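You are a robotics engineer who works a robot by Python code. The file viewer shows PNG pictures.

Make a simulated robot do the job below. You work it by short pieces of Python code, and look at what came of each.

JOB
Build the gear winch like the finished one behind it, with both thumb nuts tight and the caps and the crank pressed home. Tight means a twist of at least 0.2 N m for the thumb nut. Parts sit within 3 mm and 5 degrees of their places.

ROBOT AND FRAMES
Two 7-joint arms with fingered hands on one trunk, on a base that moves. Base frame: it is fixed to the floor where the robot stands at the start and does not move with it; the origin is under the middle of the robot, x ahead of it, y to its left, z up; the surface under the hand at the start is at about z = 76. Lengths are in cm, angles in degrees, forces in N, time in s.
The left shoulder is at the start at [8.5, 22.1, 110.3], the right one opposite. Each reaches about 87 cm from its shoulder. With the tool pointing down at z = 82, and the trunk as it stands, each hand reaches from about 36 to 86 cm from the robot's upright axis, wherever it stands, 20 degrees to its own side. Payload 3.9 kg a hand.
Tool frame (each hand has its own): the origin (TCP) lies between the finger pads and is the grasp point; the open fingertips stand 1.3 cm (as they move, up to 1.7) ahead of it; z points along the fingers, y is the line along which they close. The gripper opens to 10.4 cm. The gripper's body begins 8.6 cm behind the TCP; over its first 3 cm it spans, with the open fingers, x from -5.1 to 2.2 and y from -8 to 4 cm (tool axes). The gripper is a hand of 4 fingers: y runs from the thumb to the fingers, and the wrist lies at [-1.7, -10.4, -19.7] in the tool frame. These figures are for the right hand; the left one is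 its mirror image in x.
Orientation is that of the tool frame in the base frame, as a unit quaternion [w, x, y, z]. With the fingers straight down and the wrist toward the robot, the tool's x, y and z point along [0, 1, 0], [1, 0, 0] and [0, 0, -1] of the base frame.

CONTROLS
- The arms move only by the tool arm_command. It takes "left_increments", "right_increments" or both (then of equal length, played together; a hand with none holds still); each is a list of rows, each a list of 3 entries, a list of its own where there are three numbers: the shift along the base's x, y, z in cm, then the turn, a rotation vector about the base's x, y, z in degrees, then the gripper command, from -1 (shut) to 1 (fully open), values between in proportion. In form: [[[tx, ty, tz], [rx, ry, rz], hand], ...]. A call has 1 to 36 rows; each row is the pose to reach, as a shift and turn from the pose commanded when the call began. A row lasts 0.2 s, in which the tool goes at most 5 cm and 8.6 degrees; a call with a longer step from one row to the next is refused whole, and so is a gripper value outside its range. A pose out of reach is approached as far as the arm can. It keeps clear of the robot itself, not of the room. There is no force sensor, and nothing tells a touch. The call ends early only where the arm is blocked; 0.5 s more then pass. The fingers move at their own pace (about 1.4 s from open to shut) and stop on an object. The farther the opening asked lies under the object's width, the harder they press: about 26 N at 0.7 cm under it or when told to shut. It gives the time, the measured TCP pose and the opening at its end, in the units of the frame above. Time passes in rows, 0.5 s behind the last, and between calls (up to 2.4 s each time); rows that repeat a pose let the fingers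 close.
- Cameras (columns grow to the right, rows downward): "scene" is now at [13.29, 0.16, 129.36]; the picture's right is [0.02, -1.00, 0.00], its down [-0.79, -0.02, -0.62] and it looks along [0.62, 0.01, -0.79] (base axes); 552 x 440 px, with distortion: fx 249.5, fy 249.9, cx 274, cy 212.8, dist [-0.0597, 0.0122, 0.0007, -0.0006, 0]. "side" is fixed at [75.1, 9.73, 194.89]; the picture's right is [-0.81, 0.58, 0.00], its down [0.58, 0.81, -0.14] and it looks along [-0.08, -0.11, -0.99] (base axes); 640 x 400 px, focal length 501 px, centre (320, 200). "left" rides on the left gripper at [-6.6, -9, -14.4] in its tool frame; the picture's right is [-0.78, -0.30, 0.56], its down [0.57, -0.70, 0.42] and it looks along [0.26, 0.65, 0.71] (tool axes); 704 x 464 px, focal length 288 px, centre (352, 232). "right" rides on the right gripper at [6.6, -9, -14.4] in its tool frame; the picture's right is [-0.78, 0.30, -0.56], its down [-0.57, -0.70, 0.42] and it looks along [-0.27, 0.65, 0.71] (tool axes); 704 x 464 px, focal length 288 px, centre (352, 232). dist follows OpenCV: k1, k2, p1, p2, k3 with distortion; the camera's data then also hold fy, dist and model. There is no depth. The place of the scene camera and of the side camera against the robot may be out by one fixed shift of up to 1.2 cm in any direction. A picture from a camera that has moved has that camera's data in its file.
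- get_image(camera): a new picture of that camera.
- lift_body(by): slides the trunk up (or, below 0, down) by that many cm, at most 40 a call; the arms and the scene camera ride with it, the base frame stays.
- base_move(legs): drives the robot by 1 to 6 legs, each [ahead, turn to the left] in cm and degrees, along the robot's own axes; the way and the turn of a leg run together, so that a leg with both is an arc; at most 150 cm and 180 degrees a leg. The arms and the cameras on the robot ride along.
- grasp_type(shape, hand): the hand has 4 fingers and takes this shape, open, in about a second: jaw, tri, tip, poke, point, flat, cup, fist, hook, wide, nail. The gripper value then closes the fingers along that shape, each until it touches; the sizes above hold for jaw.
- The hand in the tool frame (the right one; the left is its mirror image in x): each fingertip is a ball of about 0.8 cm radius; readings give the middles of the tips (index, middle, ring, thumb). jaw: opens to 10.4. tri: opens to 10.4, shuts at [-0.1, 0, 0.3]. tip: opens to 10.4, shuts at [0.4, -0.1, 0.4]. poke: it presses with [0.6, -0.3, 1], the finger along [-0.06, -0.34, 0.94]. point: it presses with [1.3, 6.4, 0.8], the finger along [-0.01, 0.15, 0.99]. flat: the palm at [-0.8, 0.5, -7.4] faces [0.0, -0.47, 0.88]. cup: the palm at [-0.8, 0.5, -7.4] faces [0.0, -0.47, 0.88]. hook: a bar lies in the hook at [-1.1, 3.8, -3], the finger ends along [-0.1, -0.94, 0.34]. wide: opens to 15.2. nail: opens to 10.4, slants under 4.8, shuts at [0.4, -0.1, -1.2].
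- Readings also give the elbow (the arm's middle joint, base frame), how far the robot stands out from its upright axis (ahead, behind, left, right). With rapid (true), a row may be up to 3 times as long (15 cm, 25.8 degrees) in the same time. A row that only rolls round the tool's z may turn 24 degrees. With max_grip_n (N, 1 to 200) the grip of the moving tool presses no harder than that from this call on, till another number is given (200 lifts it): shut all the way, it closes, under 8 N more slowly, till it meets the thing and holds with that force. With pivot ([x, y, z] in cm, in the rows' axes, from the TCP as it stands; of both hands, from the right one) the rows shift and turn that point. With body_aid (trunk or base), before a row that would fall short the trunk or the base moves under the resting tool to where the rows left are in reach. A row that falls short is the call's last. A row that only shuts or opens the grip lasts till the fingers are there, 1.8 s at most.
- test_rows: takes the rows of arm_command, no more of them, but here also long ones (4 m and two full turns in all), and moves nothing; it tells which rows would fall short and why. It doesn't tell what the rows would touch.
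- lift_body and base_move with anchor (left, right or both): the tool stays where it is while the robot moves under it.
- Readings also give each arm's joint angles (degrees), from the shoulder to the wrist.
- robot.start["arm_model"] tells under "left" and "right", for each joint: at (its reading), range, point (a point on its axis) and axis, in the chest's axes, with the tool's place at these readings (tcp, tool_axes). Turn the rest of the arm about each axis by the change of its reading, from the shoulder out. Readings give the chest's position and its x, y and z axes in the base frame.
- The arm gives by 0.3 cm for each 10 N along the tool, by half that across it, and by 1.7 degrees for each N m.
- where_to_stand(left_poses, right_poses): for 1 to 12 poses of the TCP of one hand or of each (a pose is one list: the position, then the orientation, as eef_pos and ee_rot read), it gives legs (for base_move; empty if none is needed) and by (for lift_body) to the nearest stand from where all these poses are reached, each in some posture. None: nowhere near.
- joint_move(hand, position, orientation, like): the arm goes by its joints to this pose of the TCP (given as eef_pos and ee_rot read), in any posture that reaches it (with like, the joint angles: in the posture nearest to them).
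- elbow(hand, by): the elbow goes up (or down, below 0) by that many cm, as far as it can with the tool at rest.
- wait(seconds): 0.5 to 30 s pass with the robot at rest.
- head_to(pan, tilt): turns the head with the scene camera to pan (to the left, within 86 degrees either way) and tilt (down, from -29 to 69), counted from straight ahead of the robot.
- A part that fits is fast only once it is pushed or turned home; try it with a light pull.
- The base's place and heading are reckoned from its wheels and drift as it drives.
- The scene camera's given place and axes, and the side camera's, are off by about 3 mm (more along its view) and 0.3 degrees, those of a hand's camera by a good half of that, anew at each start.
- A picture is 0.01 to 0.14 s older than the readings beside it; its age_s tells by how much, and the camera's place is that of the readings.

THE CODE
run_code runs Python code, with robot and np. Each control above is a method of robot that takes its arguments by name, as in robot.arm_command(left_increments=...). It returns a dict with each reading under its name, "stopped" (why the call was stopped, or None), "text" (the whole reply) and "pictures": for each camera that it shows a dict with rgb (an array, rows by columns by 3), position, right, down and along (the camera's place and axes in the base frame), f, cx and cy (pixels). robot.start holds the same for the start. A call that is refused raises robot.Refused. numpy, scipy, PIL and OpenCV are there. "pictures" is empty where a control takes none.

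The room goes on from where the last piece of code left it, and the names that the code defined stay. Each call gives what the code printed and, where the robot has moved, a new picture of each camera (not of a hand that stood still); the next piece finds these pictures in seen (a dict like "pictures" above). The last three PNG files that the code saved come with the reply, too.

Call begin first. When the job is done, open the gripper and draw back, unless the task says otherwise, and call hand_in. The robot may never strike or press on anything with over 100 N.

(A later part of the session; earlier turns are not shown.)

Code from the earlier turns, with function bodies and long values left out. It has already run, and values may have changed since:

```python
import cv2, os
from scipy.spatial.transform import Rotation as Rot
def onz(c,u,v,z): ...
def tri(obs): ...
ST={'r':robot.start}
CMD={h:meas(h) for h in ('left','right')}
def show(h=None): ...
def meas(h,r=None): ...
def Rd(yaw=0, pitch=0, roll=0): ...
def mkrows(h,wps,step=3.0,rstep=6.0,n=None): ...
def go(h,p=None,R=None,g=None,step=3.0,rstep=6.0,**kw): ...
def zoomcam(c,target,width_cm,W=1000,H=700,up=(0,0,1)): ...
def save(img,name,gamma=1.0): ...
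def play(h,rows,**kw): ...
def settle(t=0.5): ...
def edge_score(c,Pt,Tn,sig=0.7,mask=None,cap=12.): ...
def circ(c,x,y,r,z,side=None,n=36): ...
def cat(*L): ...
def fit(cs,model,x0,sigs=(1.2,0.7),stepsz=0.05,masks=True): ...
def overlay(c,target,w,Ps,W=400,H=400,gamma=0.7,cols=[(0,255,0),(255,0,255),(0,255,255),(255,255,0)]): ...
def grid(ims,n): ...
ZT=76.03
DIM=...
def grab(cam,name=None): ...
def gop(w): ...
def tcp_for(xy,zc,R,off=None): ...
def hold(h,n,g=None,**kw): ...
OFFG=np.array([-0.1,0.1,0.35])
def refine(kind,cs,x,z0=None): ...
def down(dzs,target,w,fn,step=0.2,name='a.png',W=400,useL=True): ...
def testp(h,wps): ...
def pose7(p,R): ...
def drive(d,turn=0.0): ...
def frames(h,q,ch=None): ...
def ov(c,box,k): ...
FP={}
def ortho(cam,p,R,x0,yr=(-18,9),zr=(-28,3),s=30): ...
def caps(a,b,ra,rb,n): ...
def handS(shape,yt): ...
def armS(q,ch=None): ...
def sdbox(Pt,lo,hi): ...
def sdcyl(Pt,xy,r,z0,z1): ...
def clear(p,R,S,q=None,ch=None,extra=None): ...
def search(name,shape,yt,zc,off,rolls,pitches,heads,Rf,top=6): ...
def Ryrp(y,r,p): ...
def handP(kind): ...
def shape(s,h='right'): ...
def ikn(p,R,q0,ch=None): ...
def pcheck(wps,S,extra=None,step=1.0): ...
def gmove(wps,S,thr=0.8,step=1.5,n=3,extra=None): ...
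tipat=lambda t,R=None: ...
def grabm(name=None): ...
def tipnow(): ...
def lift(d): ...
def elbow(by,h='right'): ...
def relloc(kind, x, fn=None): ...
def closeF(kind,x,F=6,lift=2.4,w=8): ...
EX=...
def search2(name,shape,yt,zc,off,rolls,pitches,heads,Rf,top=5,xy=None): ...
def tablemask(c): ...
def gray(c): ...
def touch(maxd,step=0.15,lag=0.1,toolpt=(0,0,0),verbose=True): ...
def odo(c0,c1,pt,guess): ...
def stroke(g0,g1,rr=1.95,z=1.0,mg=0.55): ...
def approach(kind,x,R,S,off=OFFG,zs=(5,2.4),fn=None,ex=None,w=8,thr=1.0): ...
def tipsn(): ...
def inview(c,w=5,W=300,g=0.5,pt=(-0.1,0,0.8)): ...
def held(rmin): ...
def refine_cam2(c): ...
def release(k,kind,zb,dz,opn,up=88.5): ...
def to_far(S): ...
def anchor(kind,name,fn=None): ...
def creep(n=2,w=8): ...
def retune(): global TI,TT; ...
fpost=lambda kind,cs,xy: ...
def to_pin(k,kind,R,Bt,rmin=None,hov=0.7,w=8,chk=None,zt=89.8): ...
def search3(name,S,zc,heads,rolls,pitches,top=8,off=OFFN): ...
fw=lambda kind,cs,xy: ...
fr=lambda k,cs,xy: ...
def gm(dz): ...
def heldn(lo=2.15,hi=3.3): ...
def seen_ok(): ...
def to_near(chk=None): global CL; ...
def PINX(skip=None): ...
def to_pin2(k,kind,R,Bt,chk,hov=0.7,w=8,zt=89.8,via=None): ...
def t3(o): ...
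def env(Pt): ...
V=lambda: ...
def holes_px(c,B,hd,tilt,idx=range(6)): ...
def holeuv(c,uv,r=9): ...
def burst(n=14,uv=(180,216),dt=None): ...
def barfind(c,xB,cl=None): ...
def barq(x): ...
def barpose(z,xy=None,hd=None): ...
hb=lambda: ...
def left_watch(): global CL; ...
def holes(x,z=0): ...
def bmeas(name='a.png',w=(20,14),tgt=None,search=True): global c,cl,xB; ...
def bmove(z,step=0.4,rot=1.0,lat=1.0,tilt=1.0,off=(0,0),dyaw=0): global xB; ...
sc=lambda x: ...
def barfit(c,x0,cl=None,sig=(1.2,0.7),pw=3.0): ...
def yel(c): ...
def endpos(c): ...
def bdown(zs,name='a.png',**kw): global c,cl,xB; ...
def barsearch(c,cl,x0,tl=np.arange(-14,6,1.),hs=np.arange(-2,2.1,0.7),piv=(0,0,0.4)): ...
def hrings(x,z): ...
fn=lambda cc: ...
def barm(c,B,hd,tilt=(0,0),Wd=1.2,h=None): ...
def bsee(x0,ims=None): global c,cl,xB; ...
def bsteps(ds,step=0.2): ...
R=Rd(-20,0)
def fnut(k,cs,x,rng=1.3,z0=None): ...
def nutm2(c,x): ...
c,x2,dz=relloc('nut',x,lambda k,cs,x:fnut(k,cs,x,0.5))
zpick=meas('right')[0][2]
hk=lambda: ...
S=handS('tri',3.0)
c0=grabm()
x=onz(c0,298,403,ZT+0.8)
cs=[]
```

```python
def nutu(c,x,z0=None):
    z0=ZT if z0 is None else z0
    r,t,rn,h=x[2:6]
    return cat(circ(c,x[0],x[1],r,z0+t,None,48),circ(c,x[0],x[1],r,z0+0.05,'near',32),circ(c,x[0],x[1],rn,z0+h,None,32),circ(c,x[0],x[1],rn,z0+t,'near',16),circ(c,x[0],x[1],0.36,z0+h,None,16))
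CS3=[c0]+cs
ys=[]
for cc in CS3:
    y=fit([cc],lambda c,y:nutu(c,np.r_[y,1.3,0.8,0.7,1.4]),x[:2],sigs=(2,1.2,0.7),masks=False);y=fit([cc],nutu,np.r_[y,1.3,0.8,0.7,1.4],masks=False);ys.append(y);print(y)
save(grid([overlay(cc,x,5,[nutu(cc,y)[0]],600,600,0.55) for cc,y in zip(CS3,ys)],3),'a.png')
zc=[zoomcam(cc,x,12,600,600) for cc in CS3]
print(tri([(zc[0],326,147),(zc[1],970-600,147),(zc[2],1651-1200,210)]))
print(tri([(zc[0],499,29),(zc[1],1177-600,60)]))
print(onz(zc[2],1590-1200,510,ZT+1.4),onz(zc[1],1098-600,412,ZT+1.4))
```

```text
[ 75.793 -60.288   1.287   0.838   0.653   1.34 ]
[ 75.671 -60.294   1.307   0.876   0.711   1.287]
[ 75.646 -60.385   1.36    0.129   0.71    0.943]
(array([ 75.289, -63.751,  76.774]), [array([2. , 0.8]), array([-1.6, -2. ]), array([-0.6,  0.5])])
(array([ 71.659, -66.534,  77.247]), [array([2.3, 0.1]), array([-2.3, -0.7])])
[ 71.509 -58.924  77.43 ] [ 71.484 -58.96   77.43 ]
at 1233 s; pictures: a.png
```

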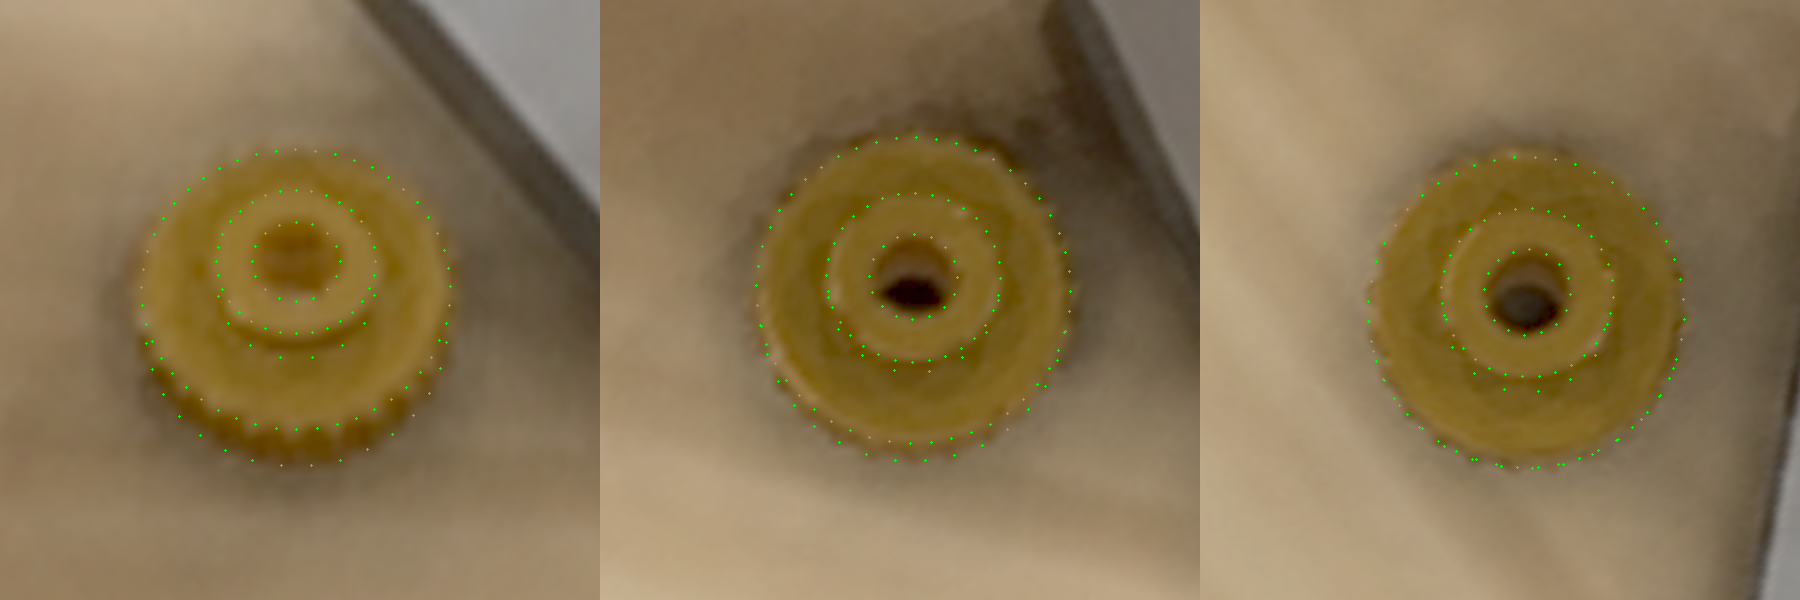

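```python
DIM['nut']=(1.3,1.3,0.35)
NU=(1.3,0.9,0.7,1.3)
def obox(Pt,c0,u,L,Wd,zt):
    u=np.array(u,float);u/=np.linalg.norm(u);v=np.array([-u[1],u[0]]);d=Pt[:,:2]-c0
    return sdbox(np.c_[d@u,d@v,Pt[:,2]],[0,min(0,Wd),70],[L,max(0,Wd),zt])
env1=env
OBX={'slabF':((75.25,-63.65),(-0.62,0.785),8.5,4.7,77.3)}
def env(Pt):
    o=env1(Pt)
    for k,v in OBX.items(): o[k]=obox(Pt,*v)
    return o
OFFW=np.array([0.445,-0.28,-1.2])
def Rn(head,roll=0,pitch=3.5):
    u=np.array([np.cos(np.radians(head)),np.sin(np.radians(head)),0]);return Rot.from_rotvec(-u*np.radians(roll))*Rd(head-13.6,pitch)
xn=np.array([75.7,-60.3]);SN=handS('nail',2.6)
for hd in(-60,-50,-40,-30,-20):
    R=Rn(hd);p=tcp_for(xn,ZT+0.85,R,OFFW);q,e=ikn(p,R,ST['r']['right_joint angles']);print(hd,clear(p,R,SN,q),round(e,2),q.round())
print(obox(np.array([[72,-63,77.],[75.7,-60.3,76.5]]),*OBX['slabF']))
```

```text
-60 (np.float64(0.9940678317316091), 'slabF', np.int64(21)) 0.0 [  3.  66. -30.  87.  20. -67. 103.]
-50 (np.float64(1.3627733530569188), 'bar', np.int64(66)) 0.0 [ -3.  64. -23.  88.  17. -60.  93.]
-40 (np.float64(1.2217622307151454), 'slabF', np.int64(7)) 0.0 [ -7.  61. -17.  88.  16. -53.  80.]
-30 (np.float64(0.6950502044369655), 'slabF', np.int64(7)) 0.0 [ -9.  58. -11.  88.  18. -46.  66.]
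-20 (np.float64(0.21785167492041757), 'slabF', np.int64(7)) 0.0 [-11.  59.  -9.  87.  25. -39.  52.]
[-0.3    2.429]
at 1233 s; pictures: none, as the robot has not moved
```

```python
gmove([([79,-63,86],Rd(-25,0))],S,thr=1.5,step=1.5)
shape('nail');hold('right',1,gop(3.6));hold('right',2);print(ST['r']['right_fingertips'])
def fnutu(k,cs,x,rng=1.0,z0=None):
    m=lambda c,y:nutu(c,np.r_[y[:2],NU],z0)
    b=max((sum(edge_score(c,*m(c,[x[0]+dx,x[1]+dy]),sig=1.2) for c in cs),dx,dy) for dx in np.arange(-rng,rng+.01,0.1) for dy in np.arange(-rng,rng+.01,0.1))
    return fit(cs,m,[x[0]+b[1],x[1]+b[2]],masks=False)
R=Rn(-43);x=xn.copy();ims=[]
pcheck([(tcp_for(x,ZT+7,R,OFFW),R),(tcp_for(x,ZT+0.85,R,OFFW),R)],SN)
for z in(7,4.5,2.8):
    gmove([(tcp_for(x,ZT+z,R,OFFW),R)],SN,thr=1.2,step=1.5);c,x,dz=relloc('nut',x,fnutu);print(x,dz)
    ims.append(overlay(c,np.r_[x,ZT+1],9,[nutu(c,np.r_[x,NU])[0]],500,500,0.55))
save(grid(ims,3),'a.png')
```

```text
min clear 2.87 now (np.float64(5.1110745759542), 'rwall', np.int64(40))
[[0.9, 2.47, -1.19], [-1.06, -0.44, -4.6], [-3.07, -0.73, -5.42], [0.0, -2.69, -1.49]]
pcheck (1.37, 'slabF', 9, 67, array([ 75.5, -60.8,  75.7])) ikerr 0.00 [  1.  76. -37.  90.  21. -49.  99.]
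min clear 3.85 now (np.float64(3.5598530957122043), 'bar', np.int64(65))
[ 75.14  -60.311] 0.03066816703649522
min clear 2.51 now (np.float64(2.2554512091208747), 'bar', np.int64(65))
[ 75.127 -60.257] 0.14066816703649465
min clear 1.47 now (np.float64(1.4347762998166356), 'bar', np.int64(66))
[ 75.149 -60.244] -0.029331832963492843
at 1241 s; pictures: scene, right, side, a.png
```

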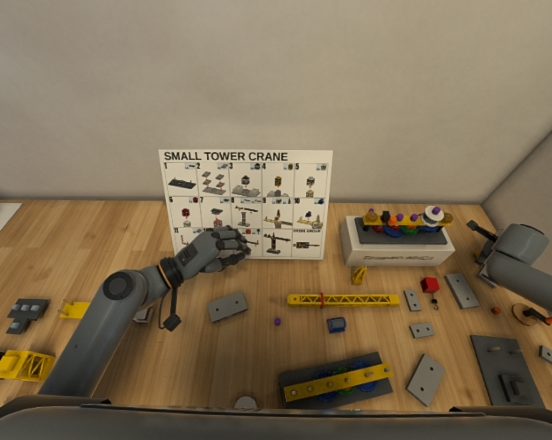

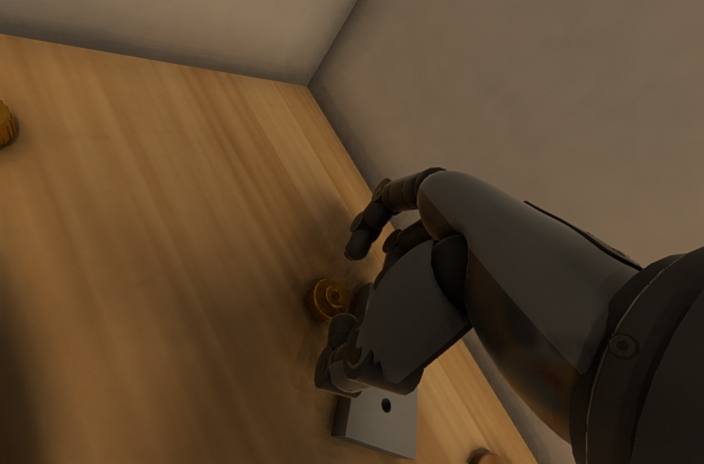

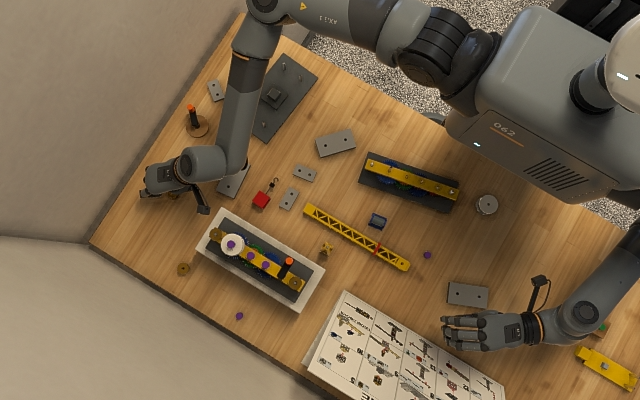

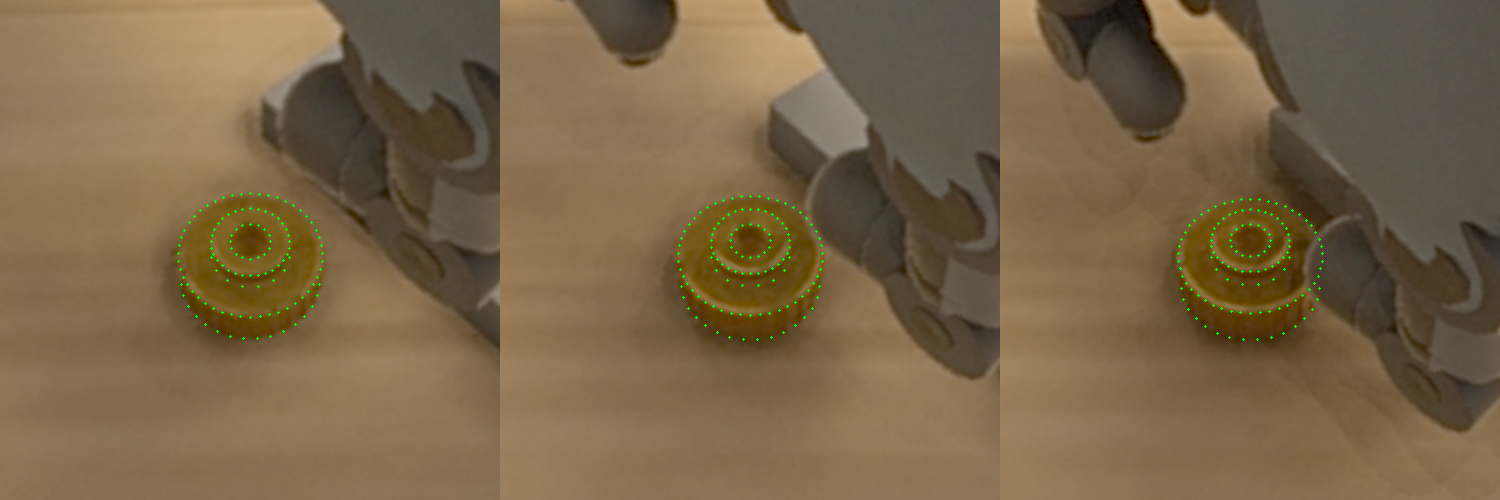

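```python
gmove([(tcp_for(x,ZT+1.45,R,OFFW),R)],SN,thr=0.6,step=0.7);c,x,dz=relloc('nut',x,lambda k,cs,x:fnutu(k,cs,x,0.3));print(x,dz)
go('right',tcp_for(x,ZT+1.45,R,OFFW),R)
d,lag=touch(1.05,0.15,toolpt=OFFW);print(d,lag,CMD['right'][0],meas('right')[0],ST['r']['right_fingertips'])
save(inview(grab('right'),8,600,pt=OFFW),'a.png')
```

```text
min clear 1.04 now (np.float64(1.3833759410260529), 'bar', np.int64(66))
[ 75.126 -60.302] 0.15066816703649977
cmd 0.15 lag -0.051 [ 0.011 -0.01 ] [-0.002  0.004  0.003] 23 [0. 0. 0.]
cmd 0.30 lag -0.096 [0.021 0.047] [-0.003  0.002 -0.002] 29 [0. 0. 0.]
cmd 0.45 lag -0.072 [0.021 0.044] [-0.002  0.001 -0.001] 25 [0. 0. 0.]
cmd 0.60 lag -0.035 [0.023 0.03 ] [-0.002  0.002 -0.001] 17 [0. 0. 0.]
cmd 0.75 lag 0.038 [0.059 0.007] [-0.001 -0.001 -0.002] 12 [0.   0.   0.03]
0.75 0.03825465233567016 [ 74.949 -60.842  75.549] [ 75.414 -60.755  75.77 ] [[0.9, 2.47, -1.19], [-1.06, -0.44, -4.6], [-3.07, -0.73, -5.42], [0.04, -2.7, -1.39]]
at 1246 s; pictures: scene, right, side, a.png
```

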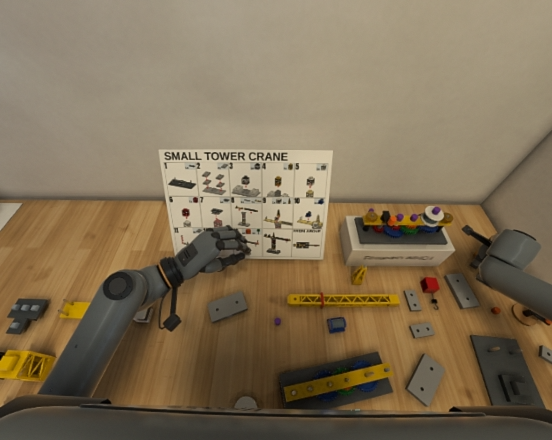

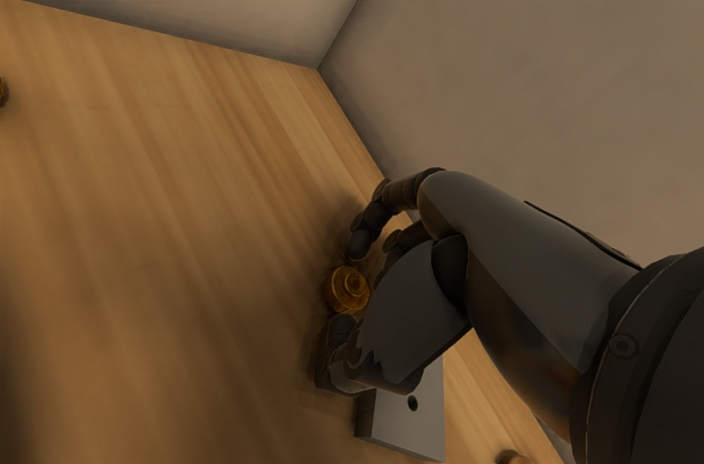

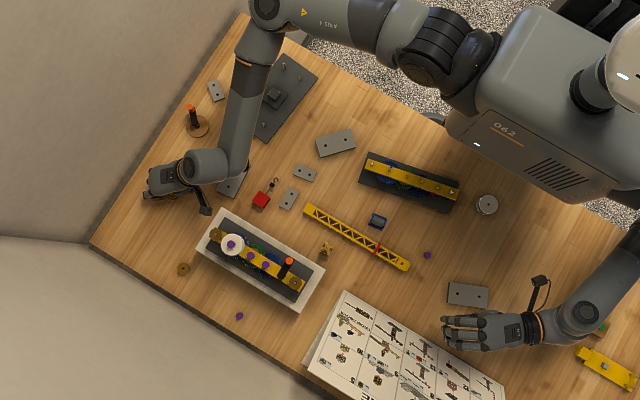

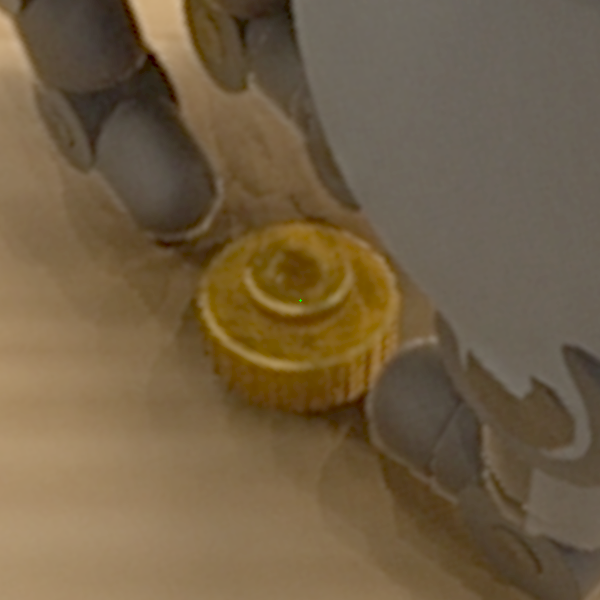

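```python
d,lag=touch(0.3,0.1,lag=0.09,toolpt=OFFW);print(d,lag,CMD['right'][0],meas('right')[0],ST['r']['right_fingertips'])
```

```text
cmd 0.10 lag 0.139 [ 0.005 -0.011] [ 0.003 -0.038 -0.002] 28 [0.   0.   0.13]
0.1 0.13871894585139655 [ 74.949 -60.842  75.449] [ 75.433 -60.786  75.81 ] [[0.9, 2.47, -1.19], [-1.06, -0.44, -4.6], [-3.07, -0.73, -5.42], [0.14, -2.67, -1.26]]
at 1246 s; pictures: scene, side
```

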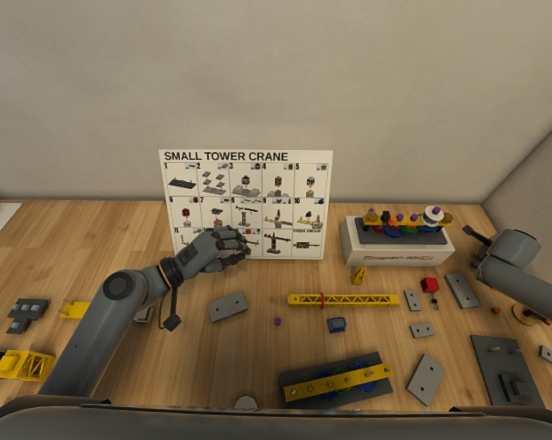

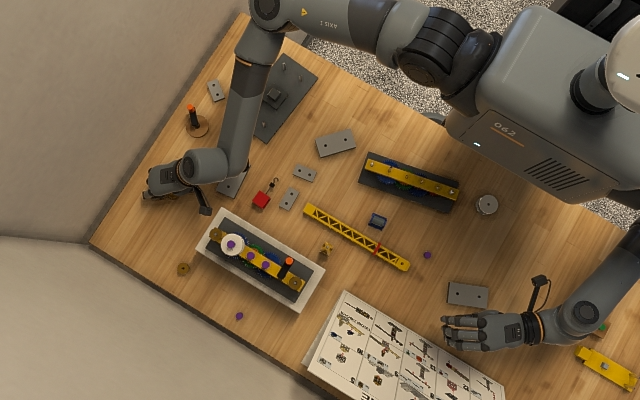

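```python
go('right',CMD['right'][0]+[0,0,0.15],R);zpick=meas('right')[0][2]
hold('right',1,-1,max_grip_n=6);hold('right',4);print(zpick,ST['r']['right_opening'],ST['r']['right_fingertips'])
ims=[inview(grab('right'),7,450,pt=OFFW)]
go('right',CMD['right'][0]+[0,0,0.4],step=0.2);go('right',CMD['right'][0]+[0,0,0.5],step=0.5);print(ST['r']['right_opening'],ST['r']['right_fingertips']);ims.append(inview(grab('right'),7,450,pt=OFFW))
for i in range(2):
    p=CMD['right'][0].copy();play('right',[(p+[0,0,0.8],R,-1),(p,R,-1)]*3);settle(3);print(ST['r']['right_opening'],ST['r']['right_fingertips']);ims.append(inview(grab('right'),7,450,pt=OFFW))
save(grid(ims,4),'a.png')
```

```text
75.66000000000001 2.05 [[0.89, 1.64, -1.12], [-1.1, -0.18, -5.63], [-2.96, -0.6, -6.39], [0.04, -2.01, -1.29]]
2.05 [[0.89, 1.64, -1.12], [-1.1, -0.18, -5.63], [-2.96, -0.6, -6.39], [0.04, -2.01, -1.29]]
2.04 [[0.89, 1.64, -1.12], [-1.1, -0.18, -5.63], [-3.0, -0.39, -6.42], [0.11, -2.03, -1.26]]
2.05 [[0.89, 1.64, -1.12], [-1.1, -0.18, -5.63], [-3.0, -0.39, -6.42], [-0.04, -2.01, -1.3]]
at 1260 s; pictures: scene, right, side, a.png
```

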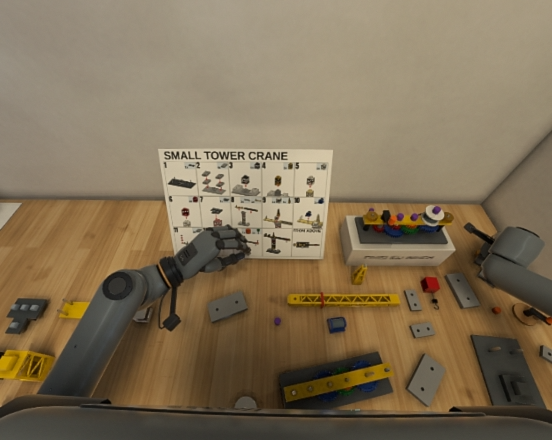

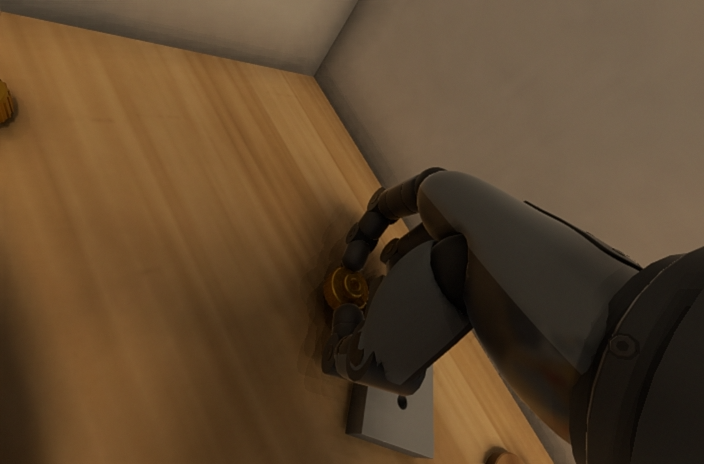

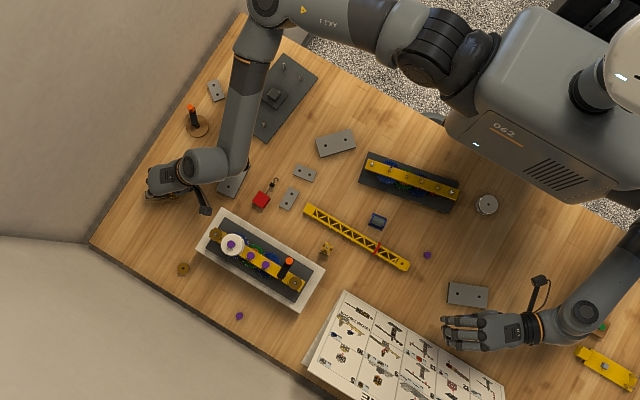

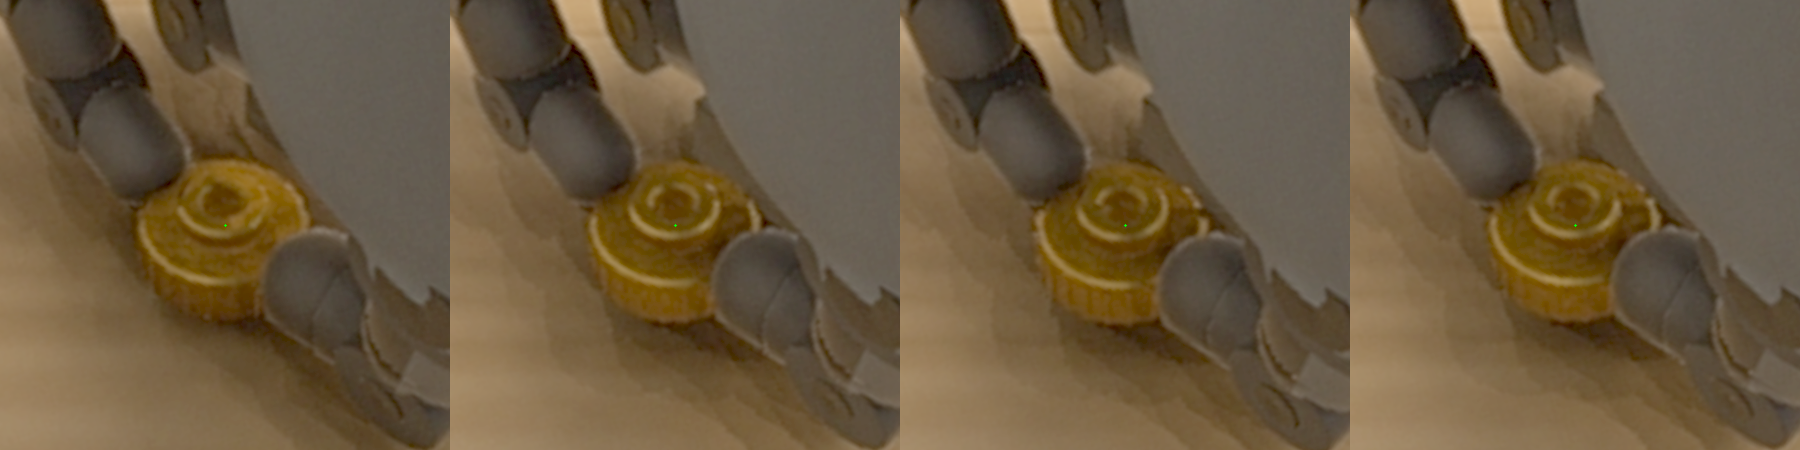

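```python
hk=lambda:heldn(3.45,4.2);SN=handS('nail',1.9)
pp=lambda xy,z,R:(tcp_for(xy,ZT+z,R,OFFW),R)
ims=[inview(grab('right'),6,450,pt=OFFW)]
gmove([pp(x,2.4,R),pp([79,-63],2.4,Rn(-30)),pp([81,-63],2.4,Rn(-5))],SN,thr=0.9,step=1.2);hk();ims.append(inview(grab('right'),6,450,pt=OFFW))
R=Rn(-5);play('right',mkrows('right',[pp([84,-63],3.5,R),pp([79,-63],2.4,R),pp([82,-61],4,R),pp([81,-63],2.4,R)],1.5));hk();settle(3);ims.append(inview(grab('right'),6,450,pt=OFFW))
save(grid(ims,3),'a.png');print(ST['r']['right_fingertips'])
```

```text
min clear 1.20 now (np.float64(3.313435651079293), 'slabF', np.int64(7))
gap 2.56 Traceback (most recent call last):
  File "code245", line 4, in <module>
    gmove([pp(x,2.4,R),pp([79,-63],2.4,Rn(-30)),pp([81,-63],2.4,Rn(-5))],SN,thr=0.9,step=1.2);hk();ims.append(inview(grab('right'),6,450,pt=OFFW))
                                                                                              ~~^^
  File "code245", line 1, in <lambda>
    hk=lambda:heldn(3.45,4.2);SN=handS('nail',1.9)
              ~~~~~^^^^^^^^^^
  File "code192", line 3, in heldn
    if not lo<d<hi: raise RuntimeError('lost')
                    ^^^^^^^^^^^^^^^^^^^^^^^^^^
RuntimeError: lost
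at 1264 s; pictures: scene, right, side
```

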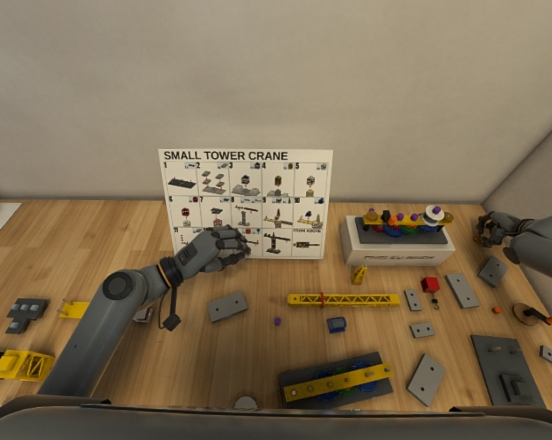

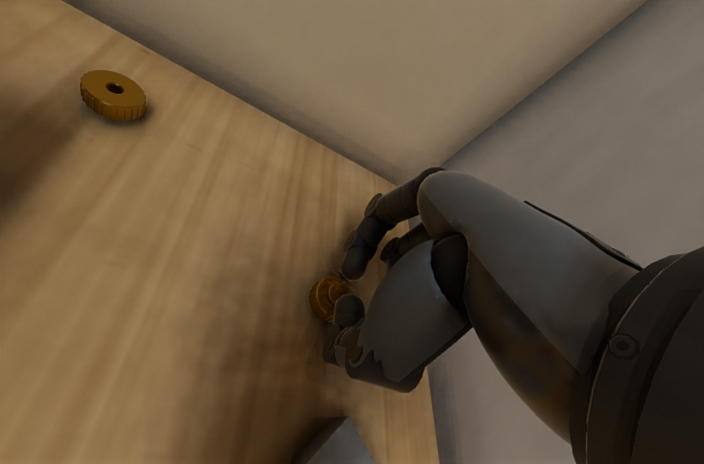

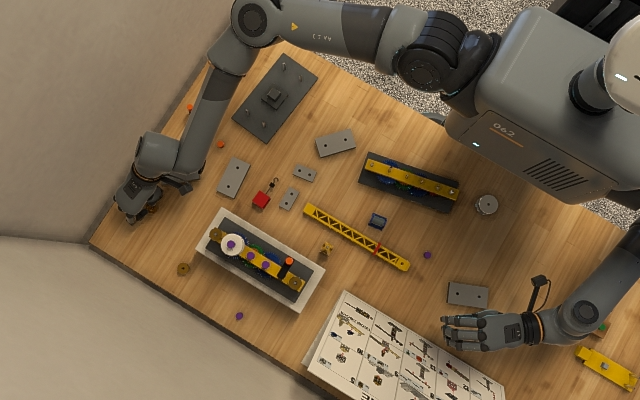

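```python
R=Rn(-5);hold('right',1,gop(3.6));hold('right',2);SN=handS('nail',2.6)
c,x,dz=relloc('nut',[81,-63],fnutu);print(x,dz);ims=[overlay(c,np.r_[x,ZT+1],7,[nutu(c,np.r_[x,NU])[0]],450,450,0.55)]
go('right',tcp_for(x,ZT+2.4,R,OFFW),R,step=0.7);go('right',tcp_for(x,ZT+1.45,R,OFFW),R,step=0.7);c,x,dz=relloc('nut',x,lambda k,cs,x:fnutu(k,cs,x,0.3));print(x,dz)
go('right',tcp_for(x,ZT+1.45,R,OFFW),R)
d,lag=touch(1.05,0.15,lag=0.15,toolpt=OFFW);print(d,lag,CMD['right'][0],meas('right')[0],ST['r']['right_fingertips'])
ims.append(inview(grab('right'),7,450,pt=OFFW));save(grid(ims,2),'a.png')
```

```text
[ 80.99  -62.958] 0.05066816703649124
[ 80.985 -62.865] 0.15066816703649977
cmd 0.15 lag 0.031 [0.027 0.097] [ 0.002 -0.003 -0.001] 44 [0. 0. 0.]
cmd 0.30 lag -0.055 [0.065 0.087] [-0.003  0.001  0.138] 35 [0. 0. 0.]
cmd 0.45 lag 0.001 [0.082 0.106] [-0.72  -0.001  0.   ] 29 [0. 0. 0.]
cmd 0.60 lag 0.084 [0.102 0.1  ] [-1.051  0.    -0.002] 21 [0. 0. 0.]
cmd 0.75 lag 0.138 [0.132 0.08 ] [-1.036 -0.001 -0.001] 22 [ 0.    0.   -0.02]
0.75 0.13819662454463355 [ 81.178 -63.399  75.549] [ 81.608 -63.275  75.57 ] [[0.93, 2.51, -1.18], [-1.14, -0.36, -4.56], [-2.95, -0.71, -5.44], [0.03, -2.59, -1.39]]
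at 1271 s; pictures: scene, right, side, a.png
```

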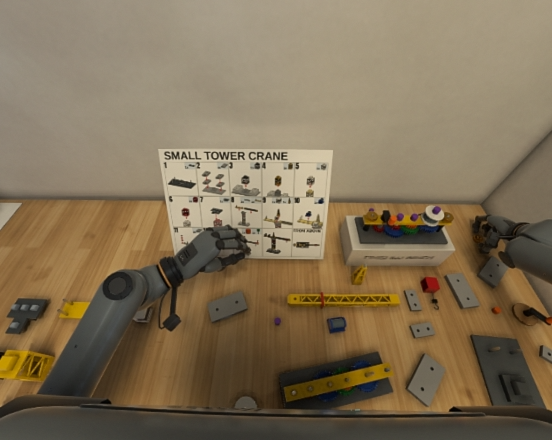

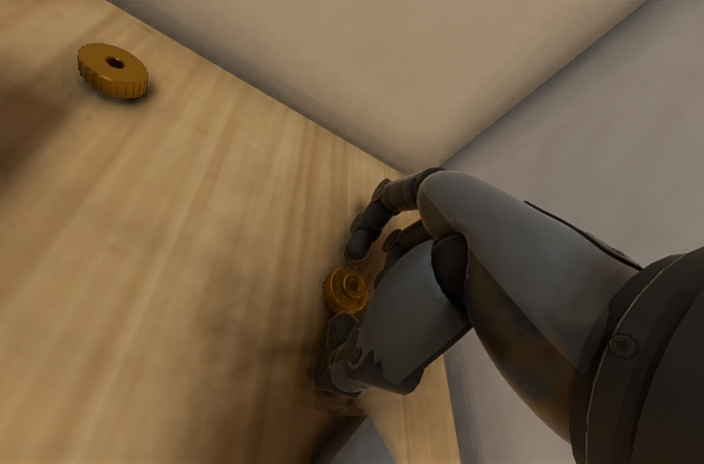

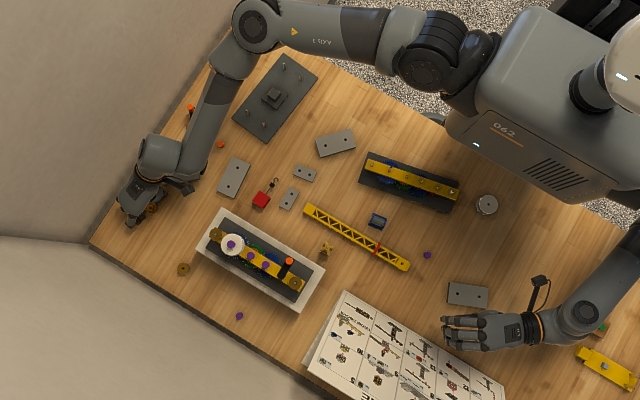

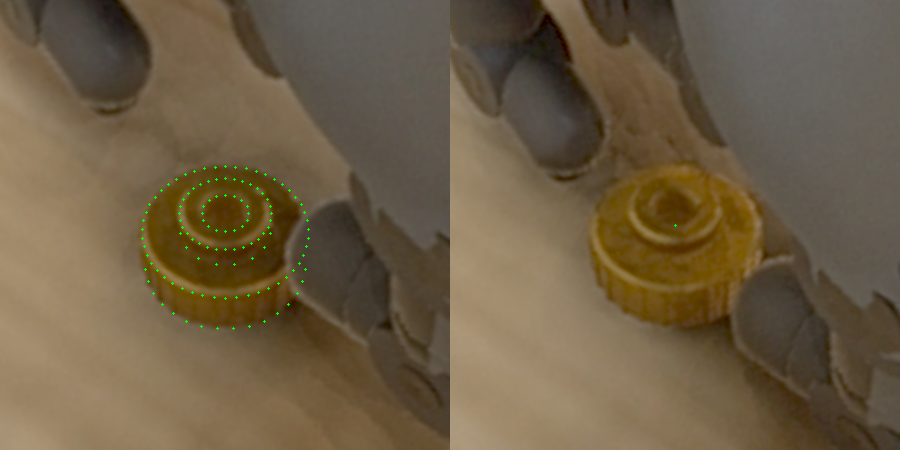

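```python
def inhand(c,x0=(0,0,0),m=None):
    # offsets (across the pinch, along it, up) of the neck-up nut from the pinch point, seen by the hand camera alone
    p,R=c['cmd'];o=p+R.apply(OFFW)
    y=fit([c],lambda c,y:nutu(c,np.r_[o[:2]+y[:2],NU],o[2]-0.8),x0[:2],masks=False);v=R.inv().apply(np.r_[y,0]);return v[:2]
def patch(c): return c['rgb'][255:325,310:385].astype(np.float32).mean(2)
def neckuv(c,ref):
    a=cv2.resize(c['rgb'][262:312,325:380].astype(np.float32)[...,0],None,fx=6,fy=6,interpolation=cv2.INTER_CUBIC);b=cv2.resize(ref['rgb'][274:298,337:364].astype(np.float32)[...,0],None,fx=6,fy=6,interpolation=cv2.INTER_CUBIC)
    r=cv2.matchTemplate(a,b,cv2.TM_CCOEFF_NORMED);i=np.unravel_index(r.argmax(),r.shape);return round(i[1]/6-12,2),round(i[0]/6-12,2),round(float(r.max()),2)
hold('right',1,-1,max_grip_n=5);hold('right',4);c=grab('right');ims=[inview(c,6,300,pt=OFFW)];print(ST['r']['right_opening'],ST['r']['right_fingertips'])
go('right',CMD['right'][0]+[0,0,0.9],step=0.45);ref=grab('right');ims.append(inview(ref,6,300,pt=OFFW));z0=1.6
def probe(wps,step=1.2):
    play('right',mkrows('right',wps,step,5));c=grab('right');t=np.array(ST['r']['right_fingertips']);g=np.linalg.norm(t[0]-t[3]);print('gap %.2f'%g,t[0],t[3],neckuv(c,ref));ims.append(inview(c,6,300,pt=OFFW));return g>3.4
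for w in [[pp(x+[2,0],z0,R)],[pp(x,z0,R)],[pp(x+[0,1.5],z0,R)],[pp(x,z0,R)],[pp(x,z0,Rn(-20))],[pp(x,z0,Rn(-35))],[pp(x,z0,Rn(-20))],[pp(x,z0,R)],[pp(x,z0,Rn(-35))],[pp(x,z0,R)]]:
    if not probe(w): break
while len(ims)%6: ims.append(ims[0]*0)
save(grid(ims,6),'a.png')
```

```text
2.02 [[0.98, 1.59, -1.11], [-1.14, -0.35, -5.5], [-2.97, -0.54, -6.17], [-0.06, -2.05, -1.24]]
gap 3.79 [ 0.98  1.59 -1.11] [-0.06 -2.05 -1.24] (np.float64(0.0), np.float64(0.0), 0.95)
gap 3.79 [ 0.98  1.59 -1.11] [-0.06 -2.05 -1.24] (np.float64(0.0), np.float64(0.0), 0.97)
gap 3.79 [ 0.98  1.59 -1.11] [-0.06 -2.05 -1.24] (np.float64(0.0), np.float64(0.0), 0.97)
gap 3.79 [ 0.98  1.59 -1.11] [-0.06 -2.05 -1.24] (np.float64(0.0), np.float64(0.17), 0.96)
gap 3.79 [ 0.98  1.59 -1.11] [-0.06 -2.05 -1.24] (np.float64(-0.17), np.float64(0.17), 0.91)
gap 3.79 [ 0.98  1.59 -1.11] [-0.06 -2.05 -1.24] (np.float64(-0.33), np.float64(0.17), 0.89)
gap 3.79 [ 0.98  1.59 -1.11] [-0.06 -2.05 -1.24] (np.float64(-0.33), np.float64(0.17), 0.91)
gap 3.74 [ 0.98  1.59 -1.11] [ 0.19 -2.06 -1.32] (np.float64(-1.5), np.float64(-0.17), 0.92)
gap 3.72 [ 0.98  1.59 -1.11] [ 0.05 -2.01 -1.31] (np.float64(-0.83), np.float64(0.5), 0.86)
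gap 3.72 [ 0.98  1.59 -1.11] [ 0.05 -2.01 -1.31] (np.float64(-1.0), np.float64(0.33), 0.96)
at 1285 s; pictures: scene, right, side, a.png
```

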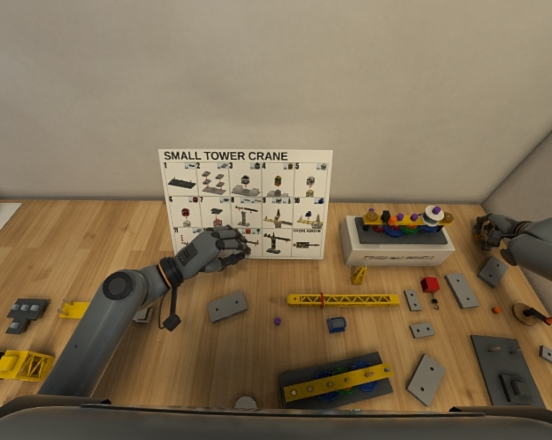

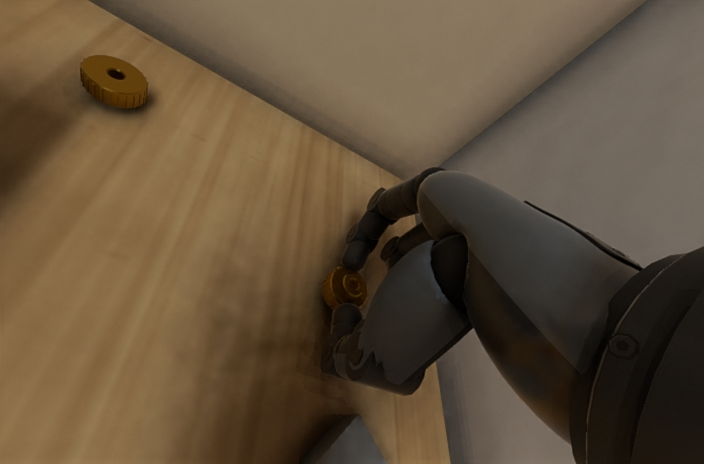

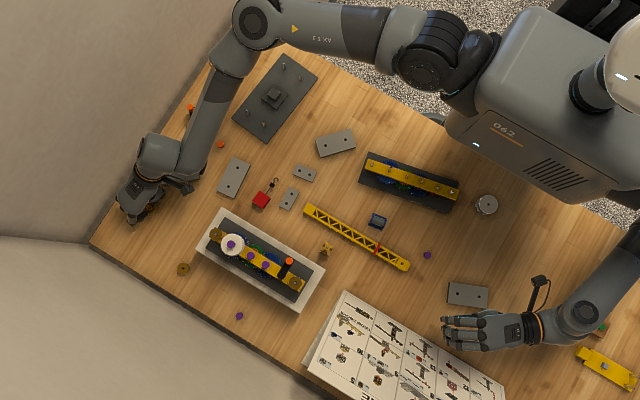

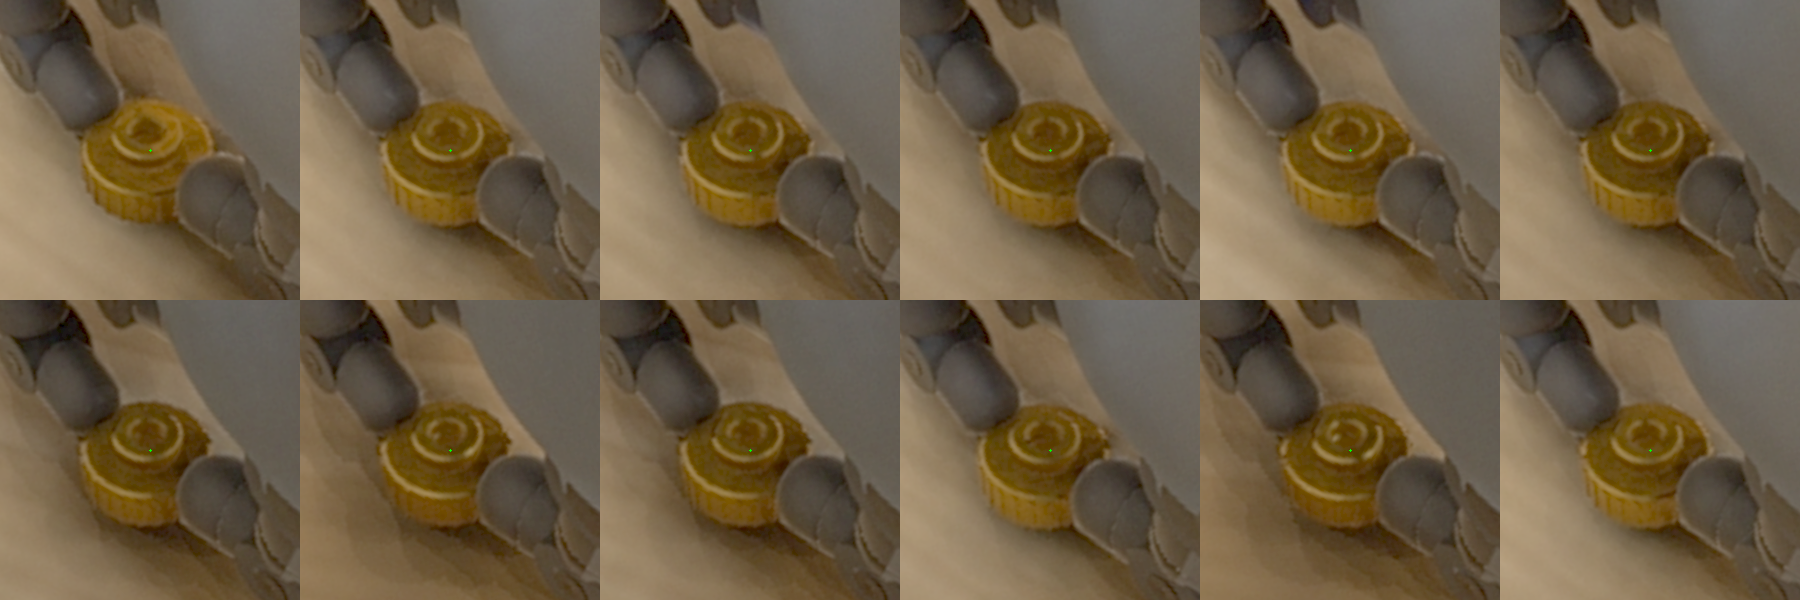

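```python
ims=[];ref=grab('right')
def probew(t):
    settle(t);c=grab('right');tt=np.array(ST['r']['right_fingertips']);g=np.linalg.norm(tt[0]-tt[3]);print('wait gap %.2f'%g,tt[0],tt[3],[float(v) for v in neckuv(c,ref)]);ims.append(inview(c,6,300,pt=OFFW));return g>3.4
def probe(wps,step=1.2,rs=5):
    play('right',mkrows('right',wps,step,rs));c=grab('right');t=np.array(ST['r']['right_fingertips']);g=np.linalg.norm(t[0]-t[3]);print('move gap %.2f'%g,t[0],t[3],[float(v) for v in neckuv(c,ref)]);ims.append(inview(c,6,300,pt=OFFW));return g>3.4
ok=probew(5) and probew(10)
if ok:
    hold('right',2,-1,max_grip_n=3);ok=probew(1) and probew(10)
for w in [[pp(x+[3,0],z0,R),pp(x+[0,1.5],z0,R),pp(x,z0,R)]]*2+[[pp(x,z0,Rn(-35)),pp(x,z0,R)]]*3:
    if not ok or not probe(w): break
while len(ims)%5: ims.append(ims[0]*0)
save(grid(ims,5),'a.png')
```

```text
wait gap 3.72 [ 0.98  1.59 -1.11] [ 0.05 -2.01 -1.31] [0.0, 0.0, 0.99]
wait gap 3.72 [ 0.98  1.59 -1.11] [ 0.05 -2.01 -1.31] [-0.17, 0.0, 0.97]
wait gap 3.66 [ 0.98  1.59 -1.11] [ 0.2  -1.98 -1.31] [-0.5, -0.5, 0.89]
wait gap 3.70 [ 0.85  1.68 -1.14] [-0.01 -1.91 -1.33] [-0.17, -0.17, 0.87]
move gap 3.70 [ 0.85  1.68 -1.14] [-0.01 -1.91 -1.33] [-0.17, -0.17, 0.85]
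move gap 3.70 [ 0.85  1.68 -1.14] [-0.01 -1.91 -1.33] [-0.17, 0.0, 0.94]
move gap 3.73 [ 0.88  1.58 -1.08] [ 0.12 -2.07 -1.22] [-1.5, 1.17, 0.87]
move gap 3.73 [ 0.92  1.69 -1.02] [ 0.12 -1.94 -1.37] [-1.83, -0.17, 0.94]
move gap 3.80 [ 0.9   1.57 -1.2 ] [ 0.03 -2.13 -1.31] [-3.17, 2.17, 0.83]
at 1324 s; pictures: scene, side, a.png
```

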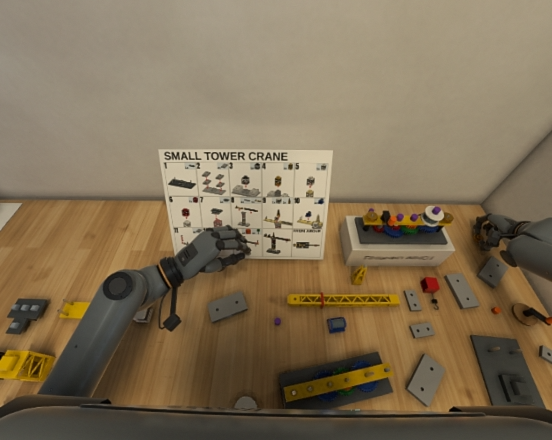

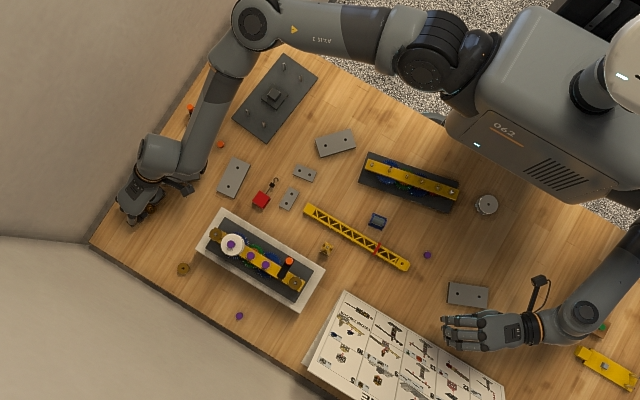

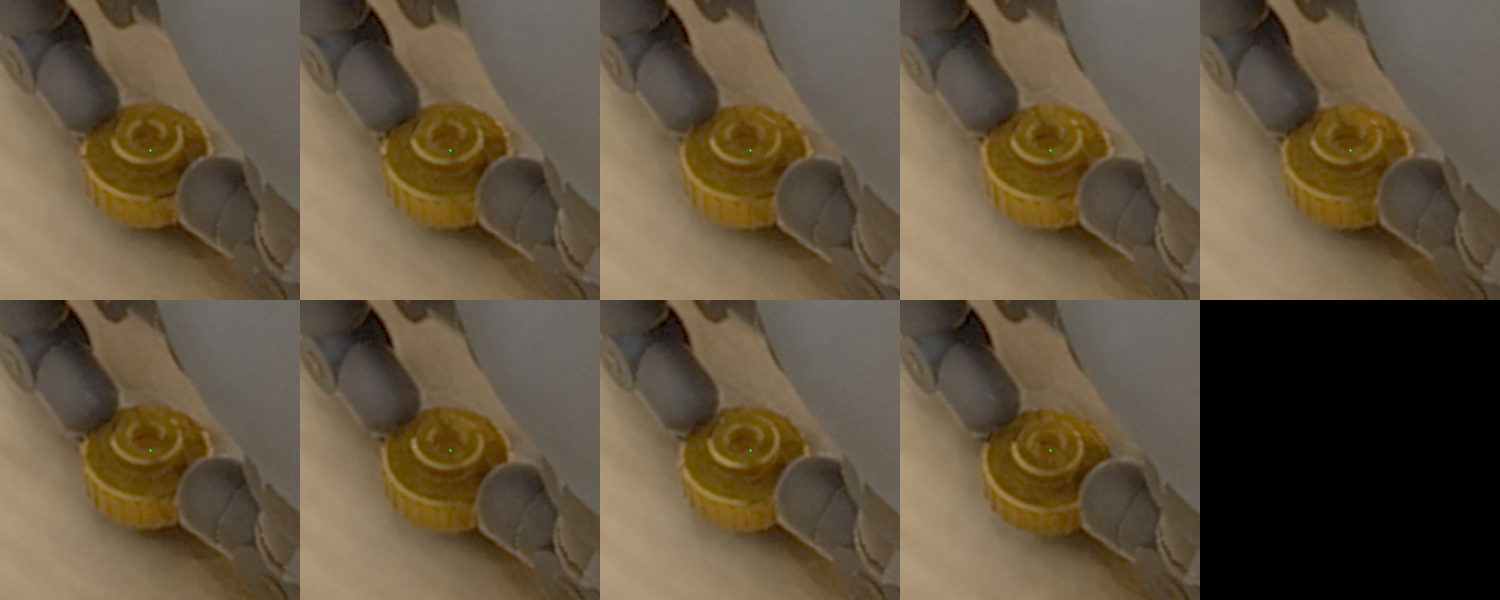

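```python
go('right',*pp(x,1.0,R),step=0.3);hold('right',1,gop(3.6));hold('right',2);go('right',*pp(x,4,R),step=1)
c,x,dz=relloc('nut',x,fnutu);print(x);FP['nut1']=np.r_[x,ZT];EX['nut1']=(x,1.35,76,77.4);im=overlay(c,np.r_[x,ZT+1],7,[nutu(c,np.r_[x,NU])[0]],450,450,0.55);save(im,'a.png')
go('right',[82,-61,86],Rd(0),step=1.5);shape('tri');hold('right',1,gop(4.4),max_grip_n=200);hold('right',2);S=handS('tri',3.0);show('right')
ex={k:v for k,v in EX.items() if k!='nut2'}
for yaw in(25,30,35,40,45,50):
    R=Rd(yaw,0);p=tcp_for(FP['nut2'],ZT+0.8,R,OFFG);q,e=ikn(p,R,ST['r']['right_joint angles']);print(yaw,clear(p,R,S,q,extra=ex),round(e,2),q.round())
    q,e=ikn(p,R,[40,60,-45,55,100,-60,-20]);print('   ',clear(p,R,S,q,extra=ex),round(e,2),q.round())
```

```text
[ 80.969 -62.878]
right pos [ 82.258 -60.823  85.98 ] dev [ 0.258  0.177 -0.02 ] drot [ 0.124 -0.193  0.285] open 4.4 elbow [59.52, -29.15, 120.44] j [31.7, 91.6, -57.2, 81.1, 104.7, -27.1, -9.0]
25 (np.float64(-0.10102122707661043), 'bar', np.int64(69)) 0.0 [ 37.  69. -55.  67. 107. -35. -37.]
    (np.float64(-0.10102122707661043), 'bar', np.int64(69)) 0.0 [ 30.  64. -41.  67.  96. -41. -35.]
30 (np.float64(0.9185318086385323), 'bar', np.int64(69)) 0.0 [ 37.  66. -52.  63. 110. -40. -47.]
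    (np.float64(0.9185318086385323), 'bar', np.int64(69)) 0.0 [ 32.  63. -39.  63. 100. -45. -45.]
35 (np.float64(1.9490929876829655), 'bar', np.int64(69)) 0.01 [ 38.  64. -49.  58. 112. -45. -55.]
    (np.float64(1.9490929876829655), 'bar', np.int64(69)) 0.0 [ 33.  61. -38.  59. 102. -50. -53.]
40 (np.float64(2.5920680445584536), 'wall', np.int64(40)) 0.01 [ 40.  62. -48.  53. 113. -51. -62.]
    (np.float64(2.5920680445584536), 'wall', np.int64(40)) 0.0 [ 35.  59. -37.  54. 104. -54. -61.]
45 (np.float64(2.507325031032758), 'wall', np.int64(40)) 0.01 [ 42.  59. -46.  47. 114. -56. -70.]
    (np.float64(2.507325031032758), 'wall', np.int64(40)) 0.0 [ 38.  56. -36.  48. 105. -59. -68.]
50 (np.float64(2.456485527782769), 'wall', np.int64(40)) 0.02 [ 44.  56. -45.  40. 113. -62. -77.]
    (np.float64(2.456485527782769), 'wall', np.int64(40)) 0.01 [ 42.  53. -36.  41. 105. -64. -76.]
at 1333 s; pictures: scene, right, side, a.png
```

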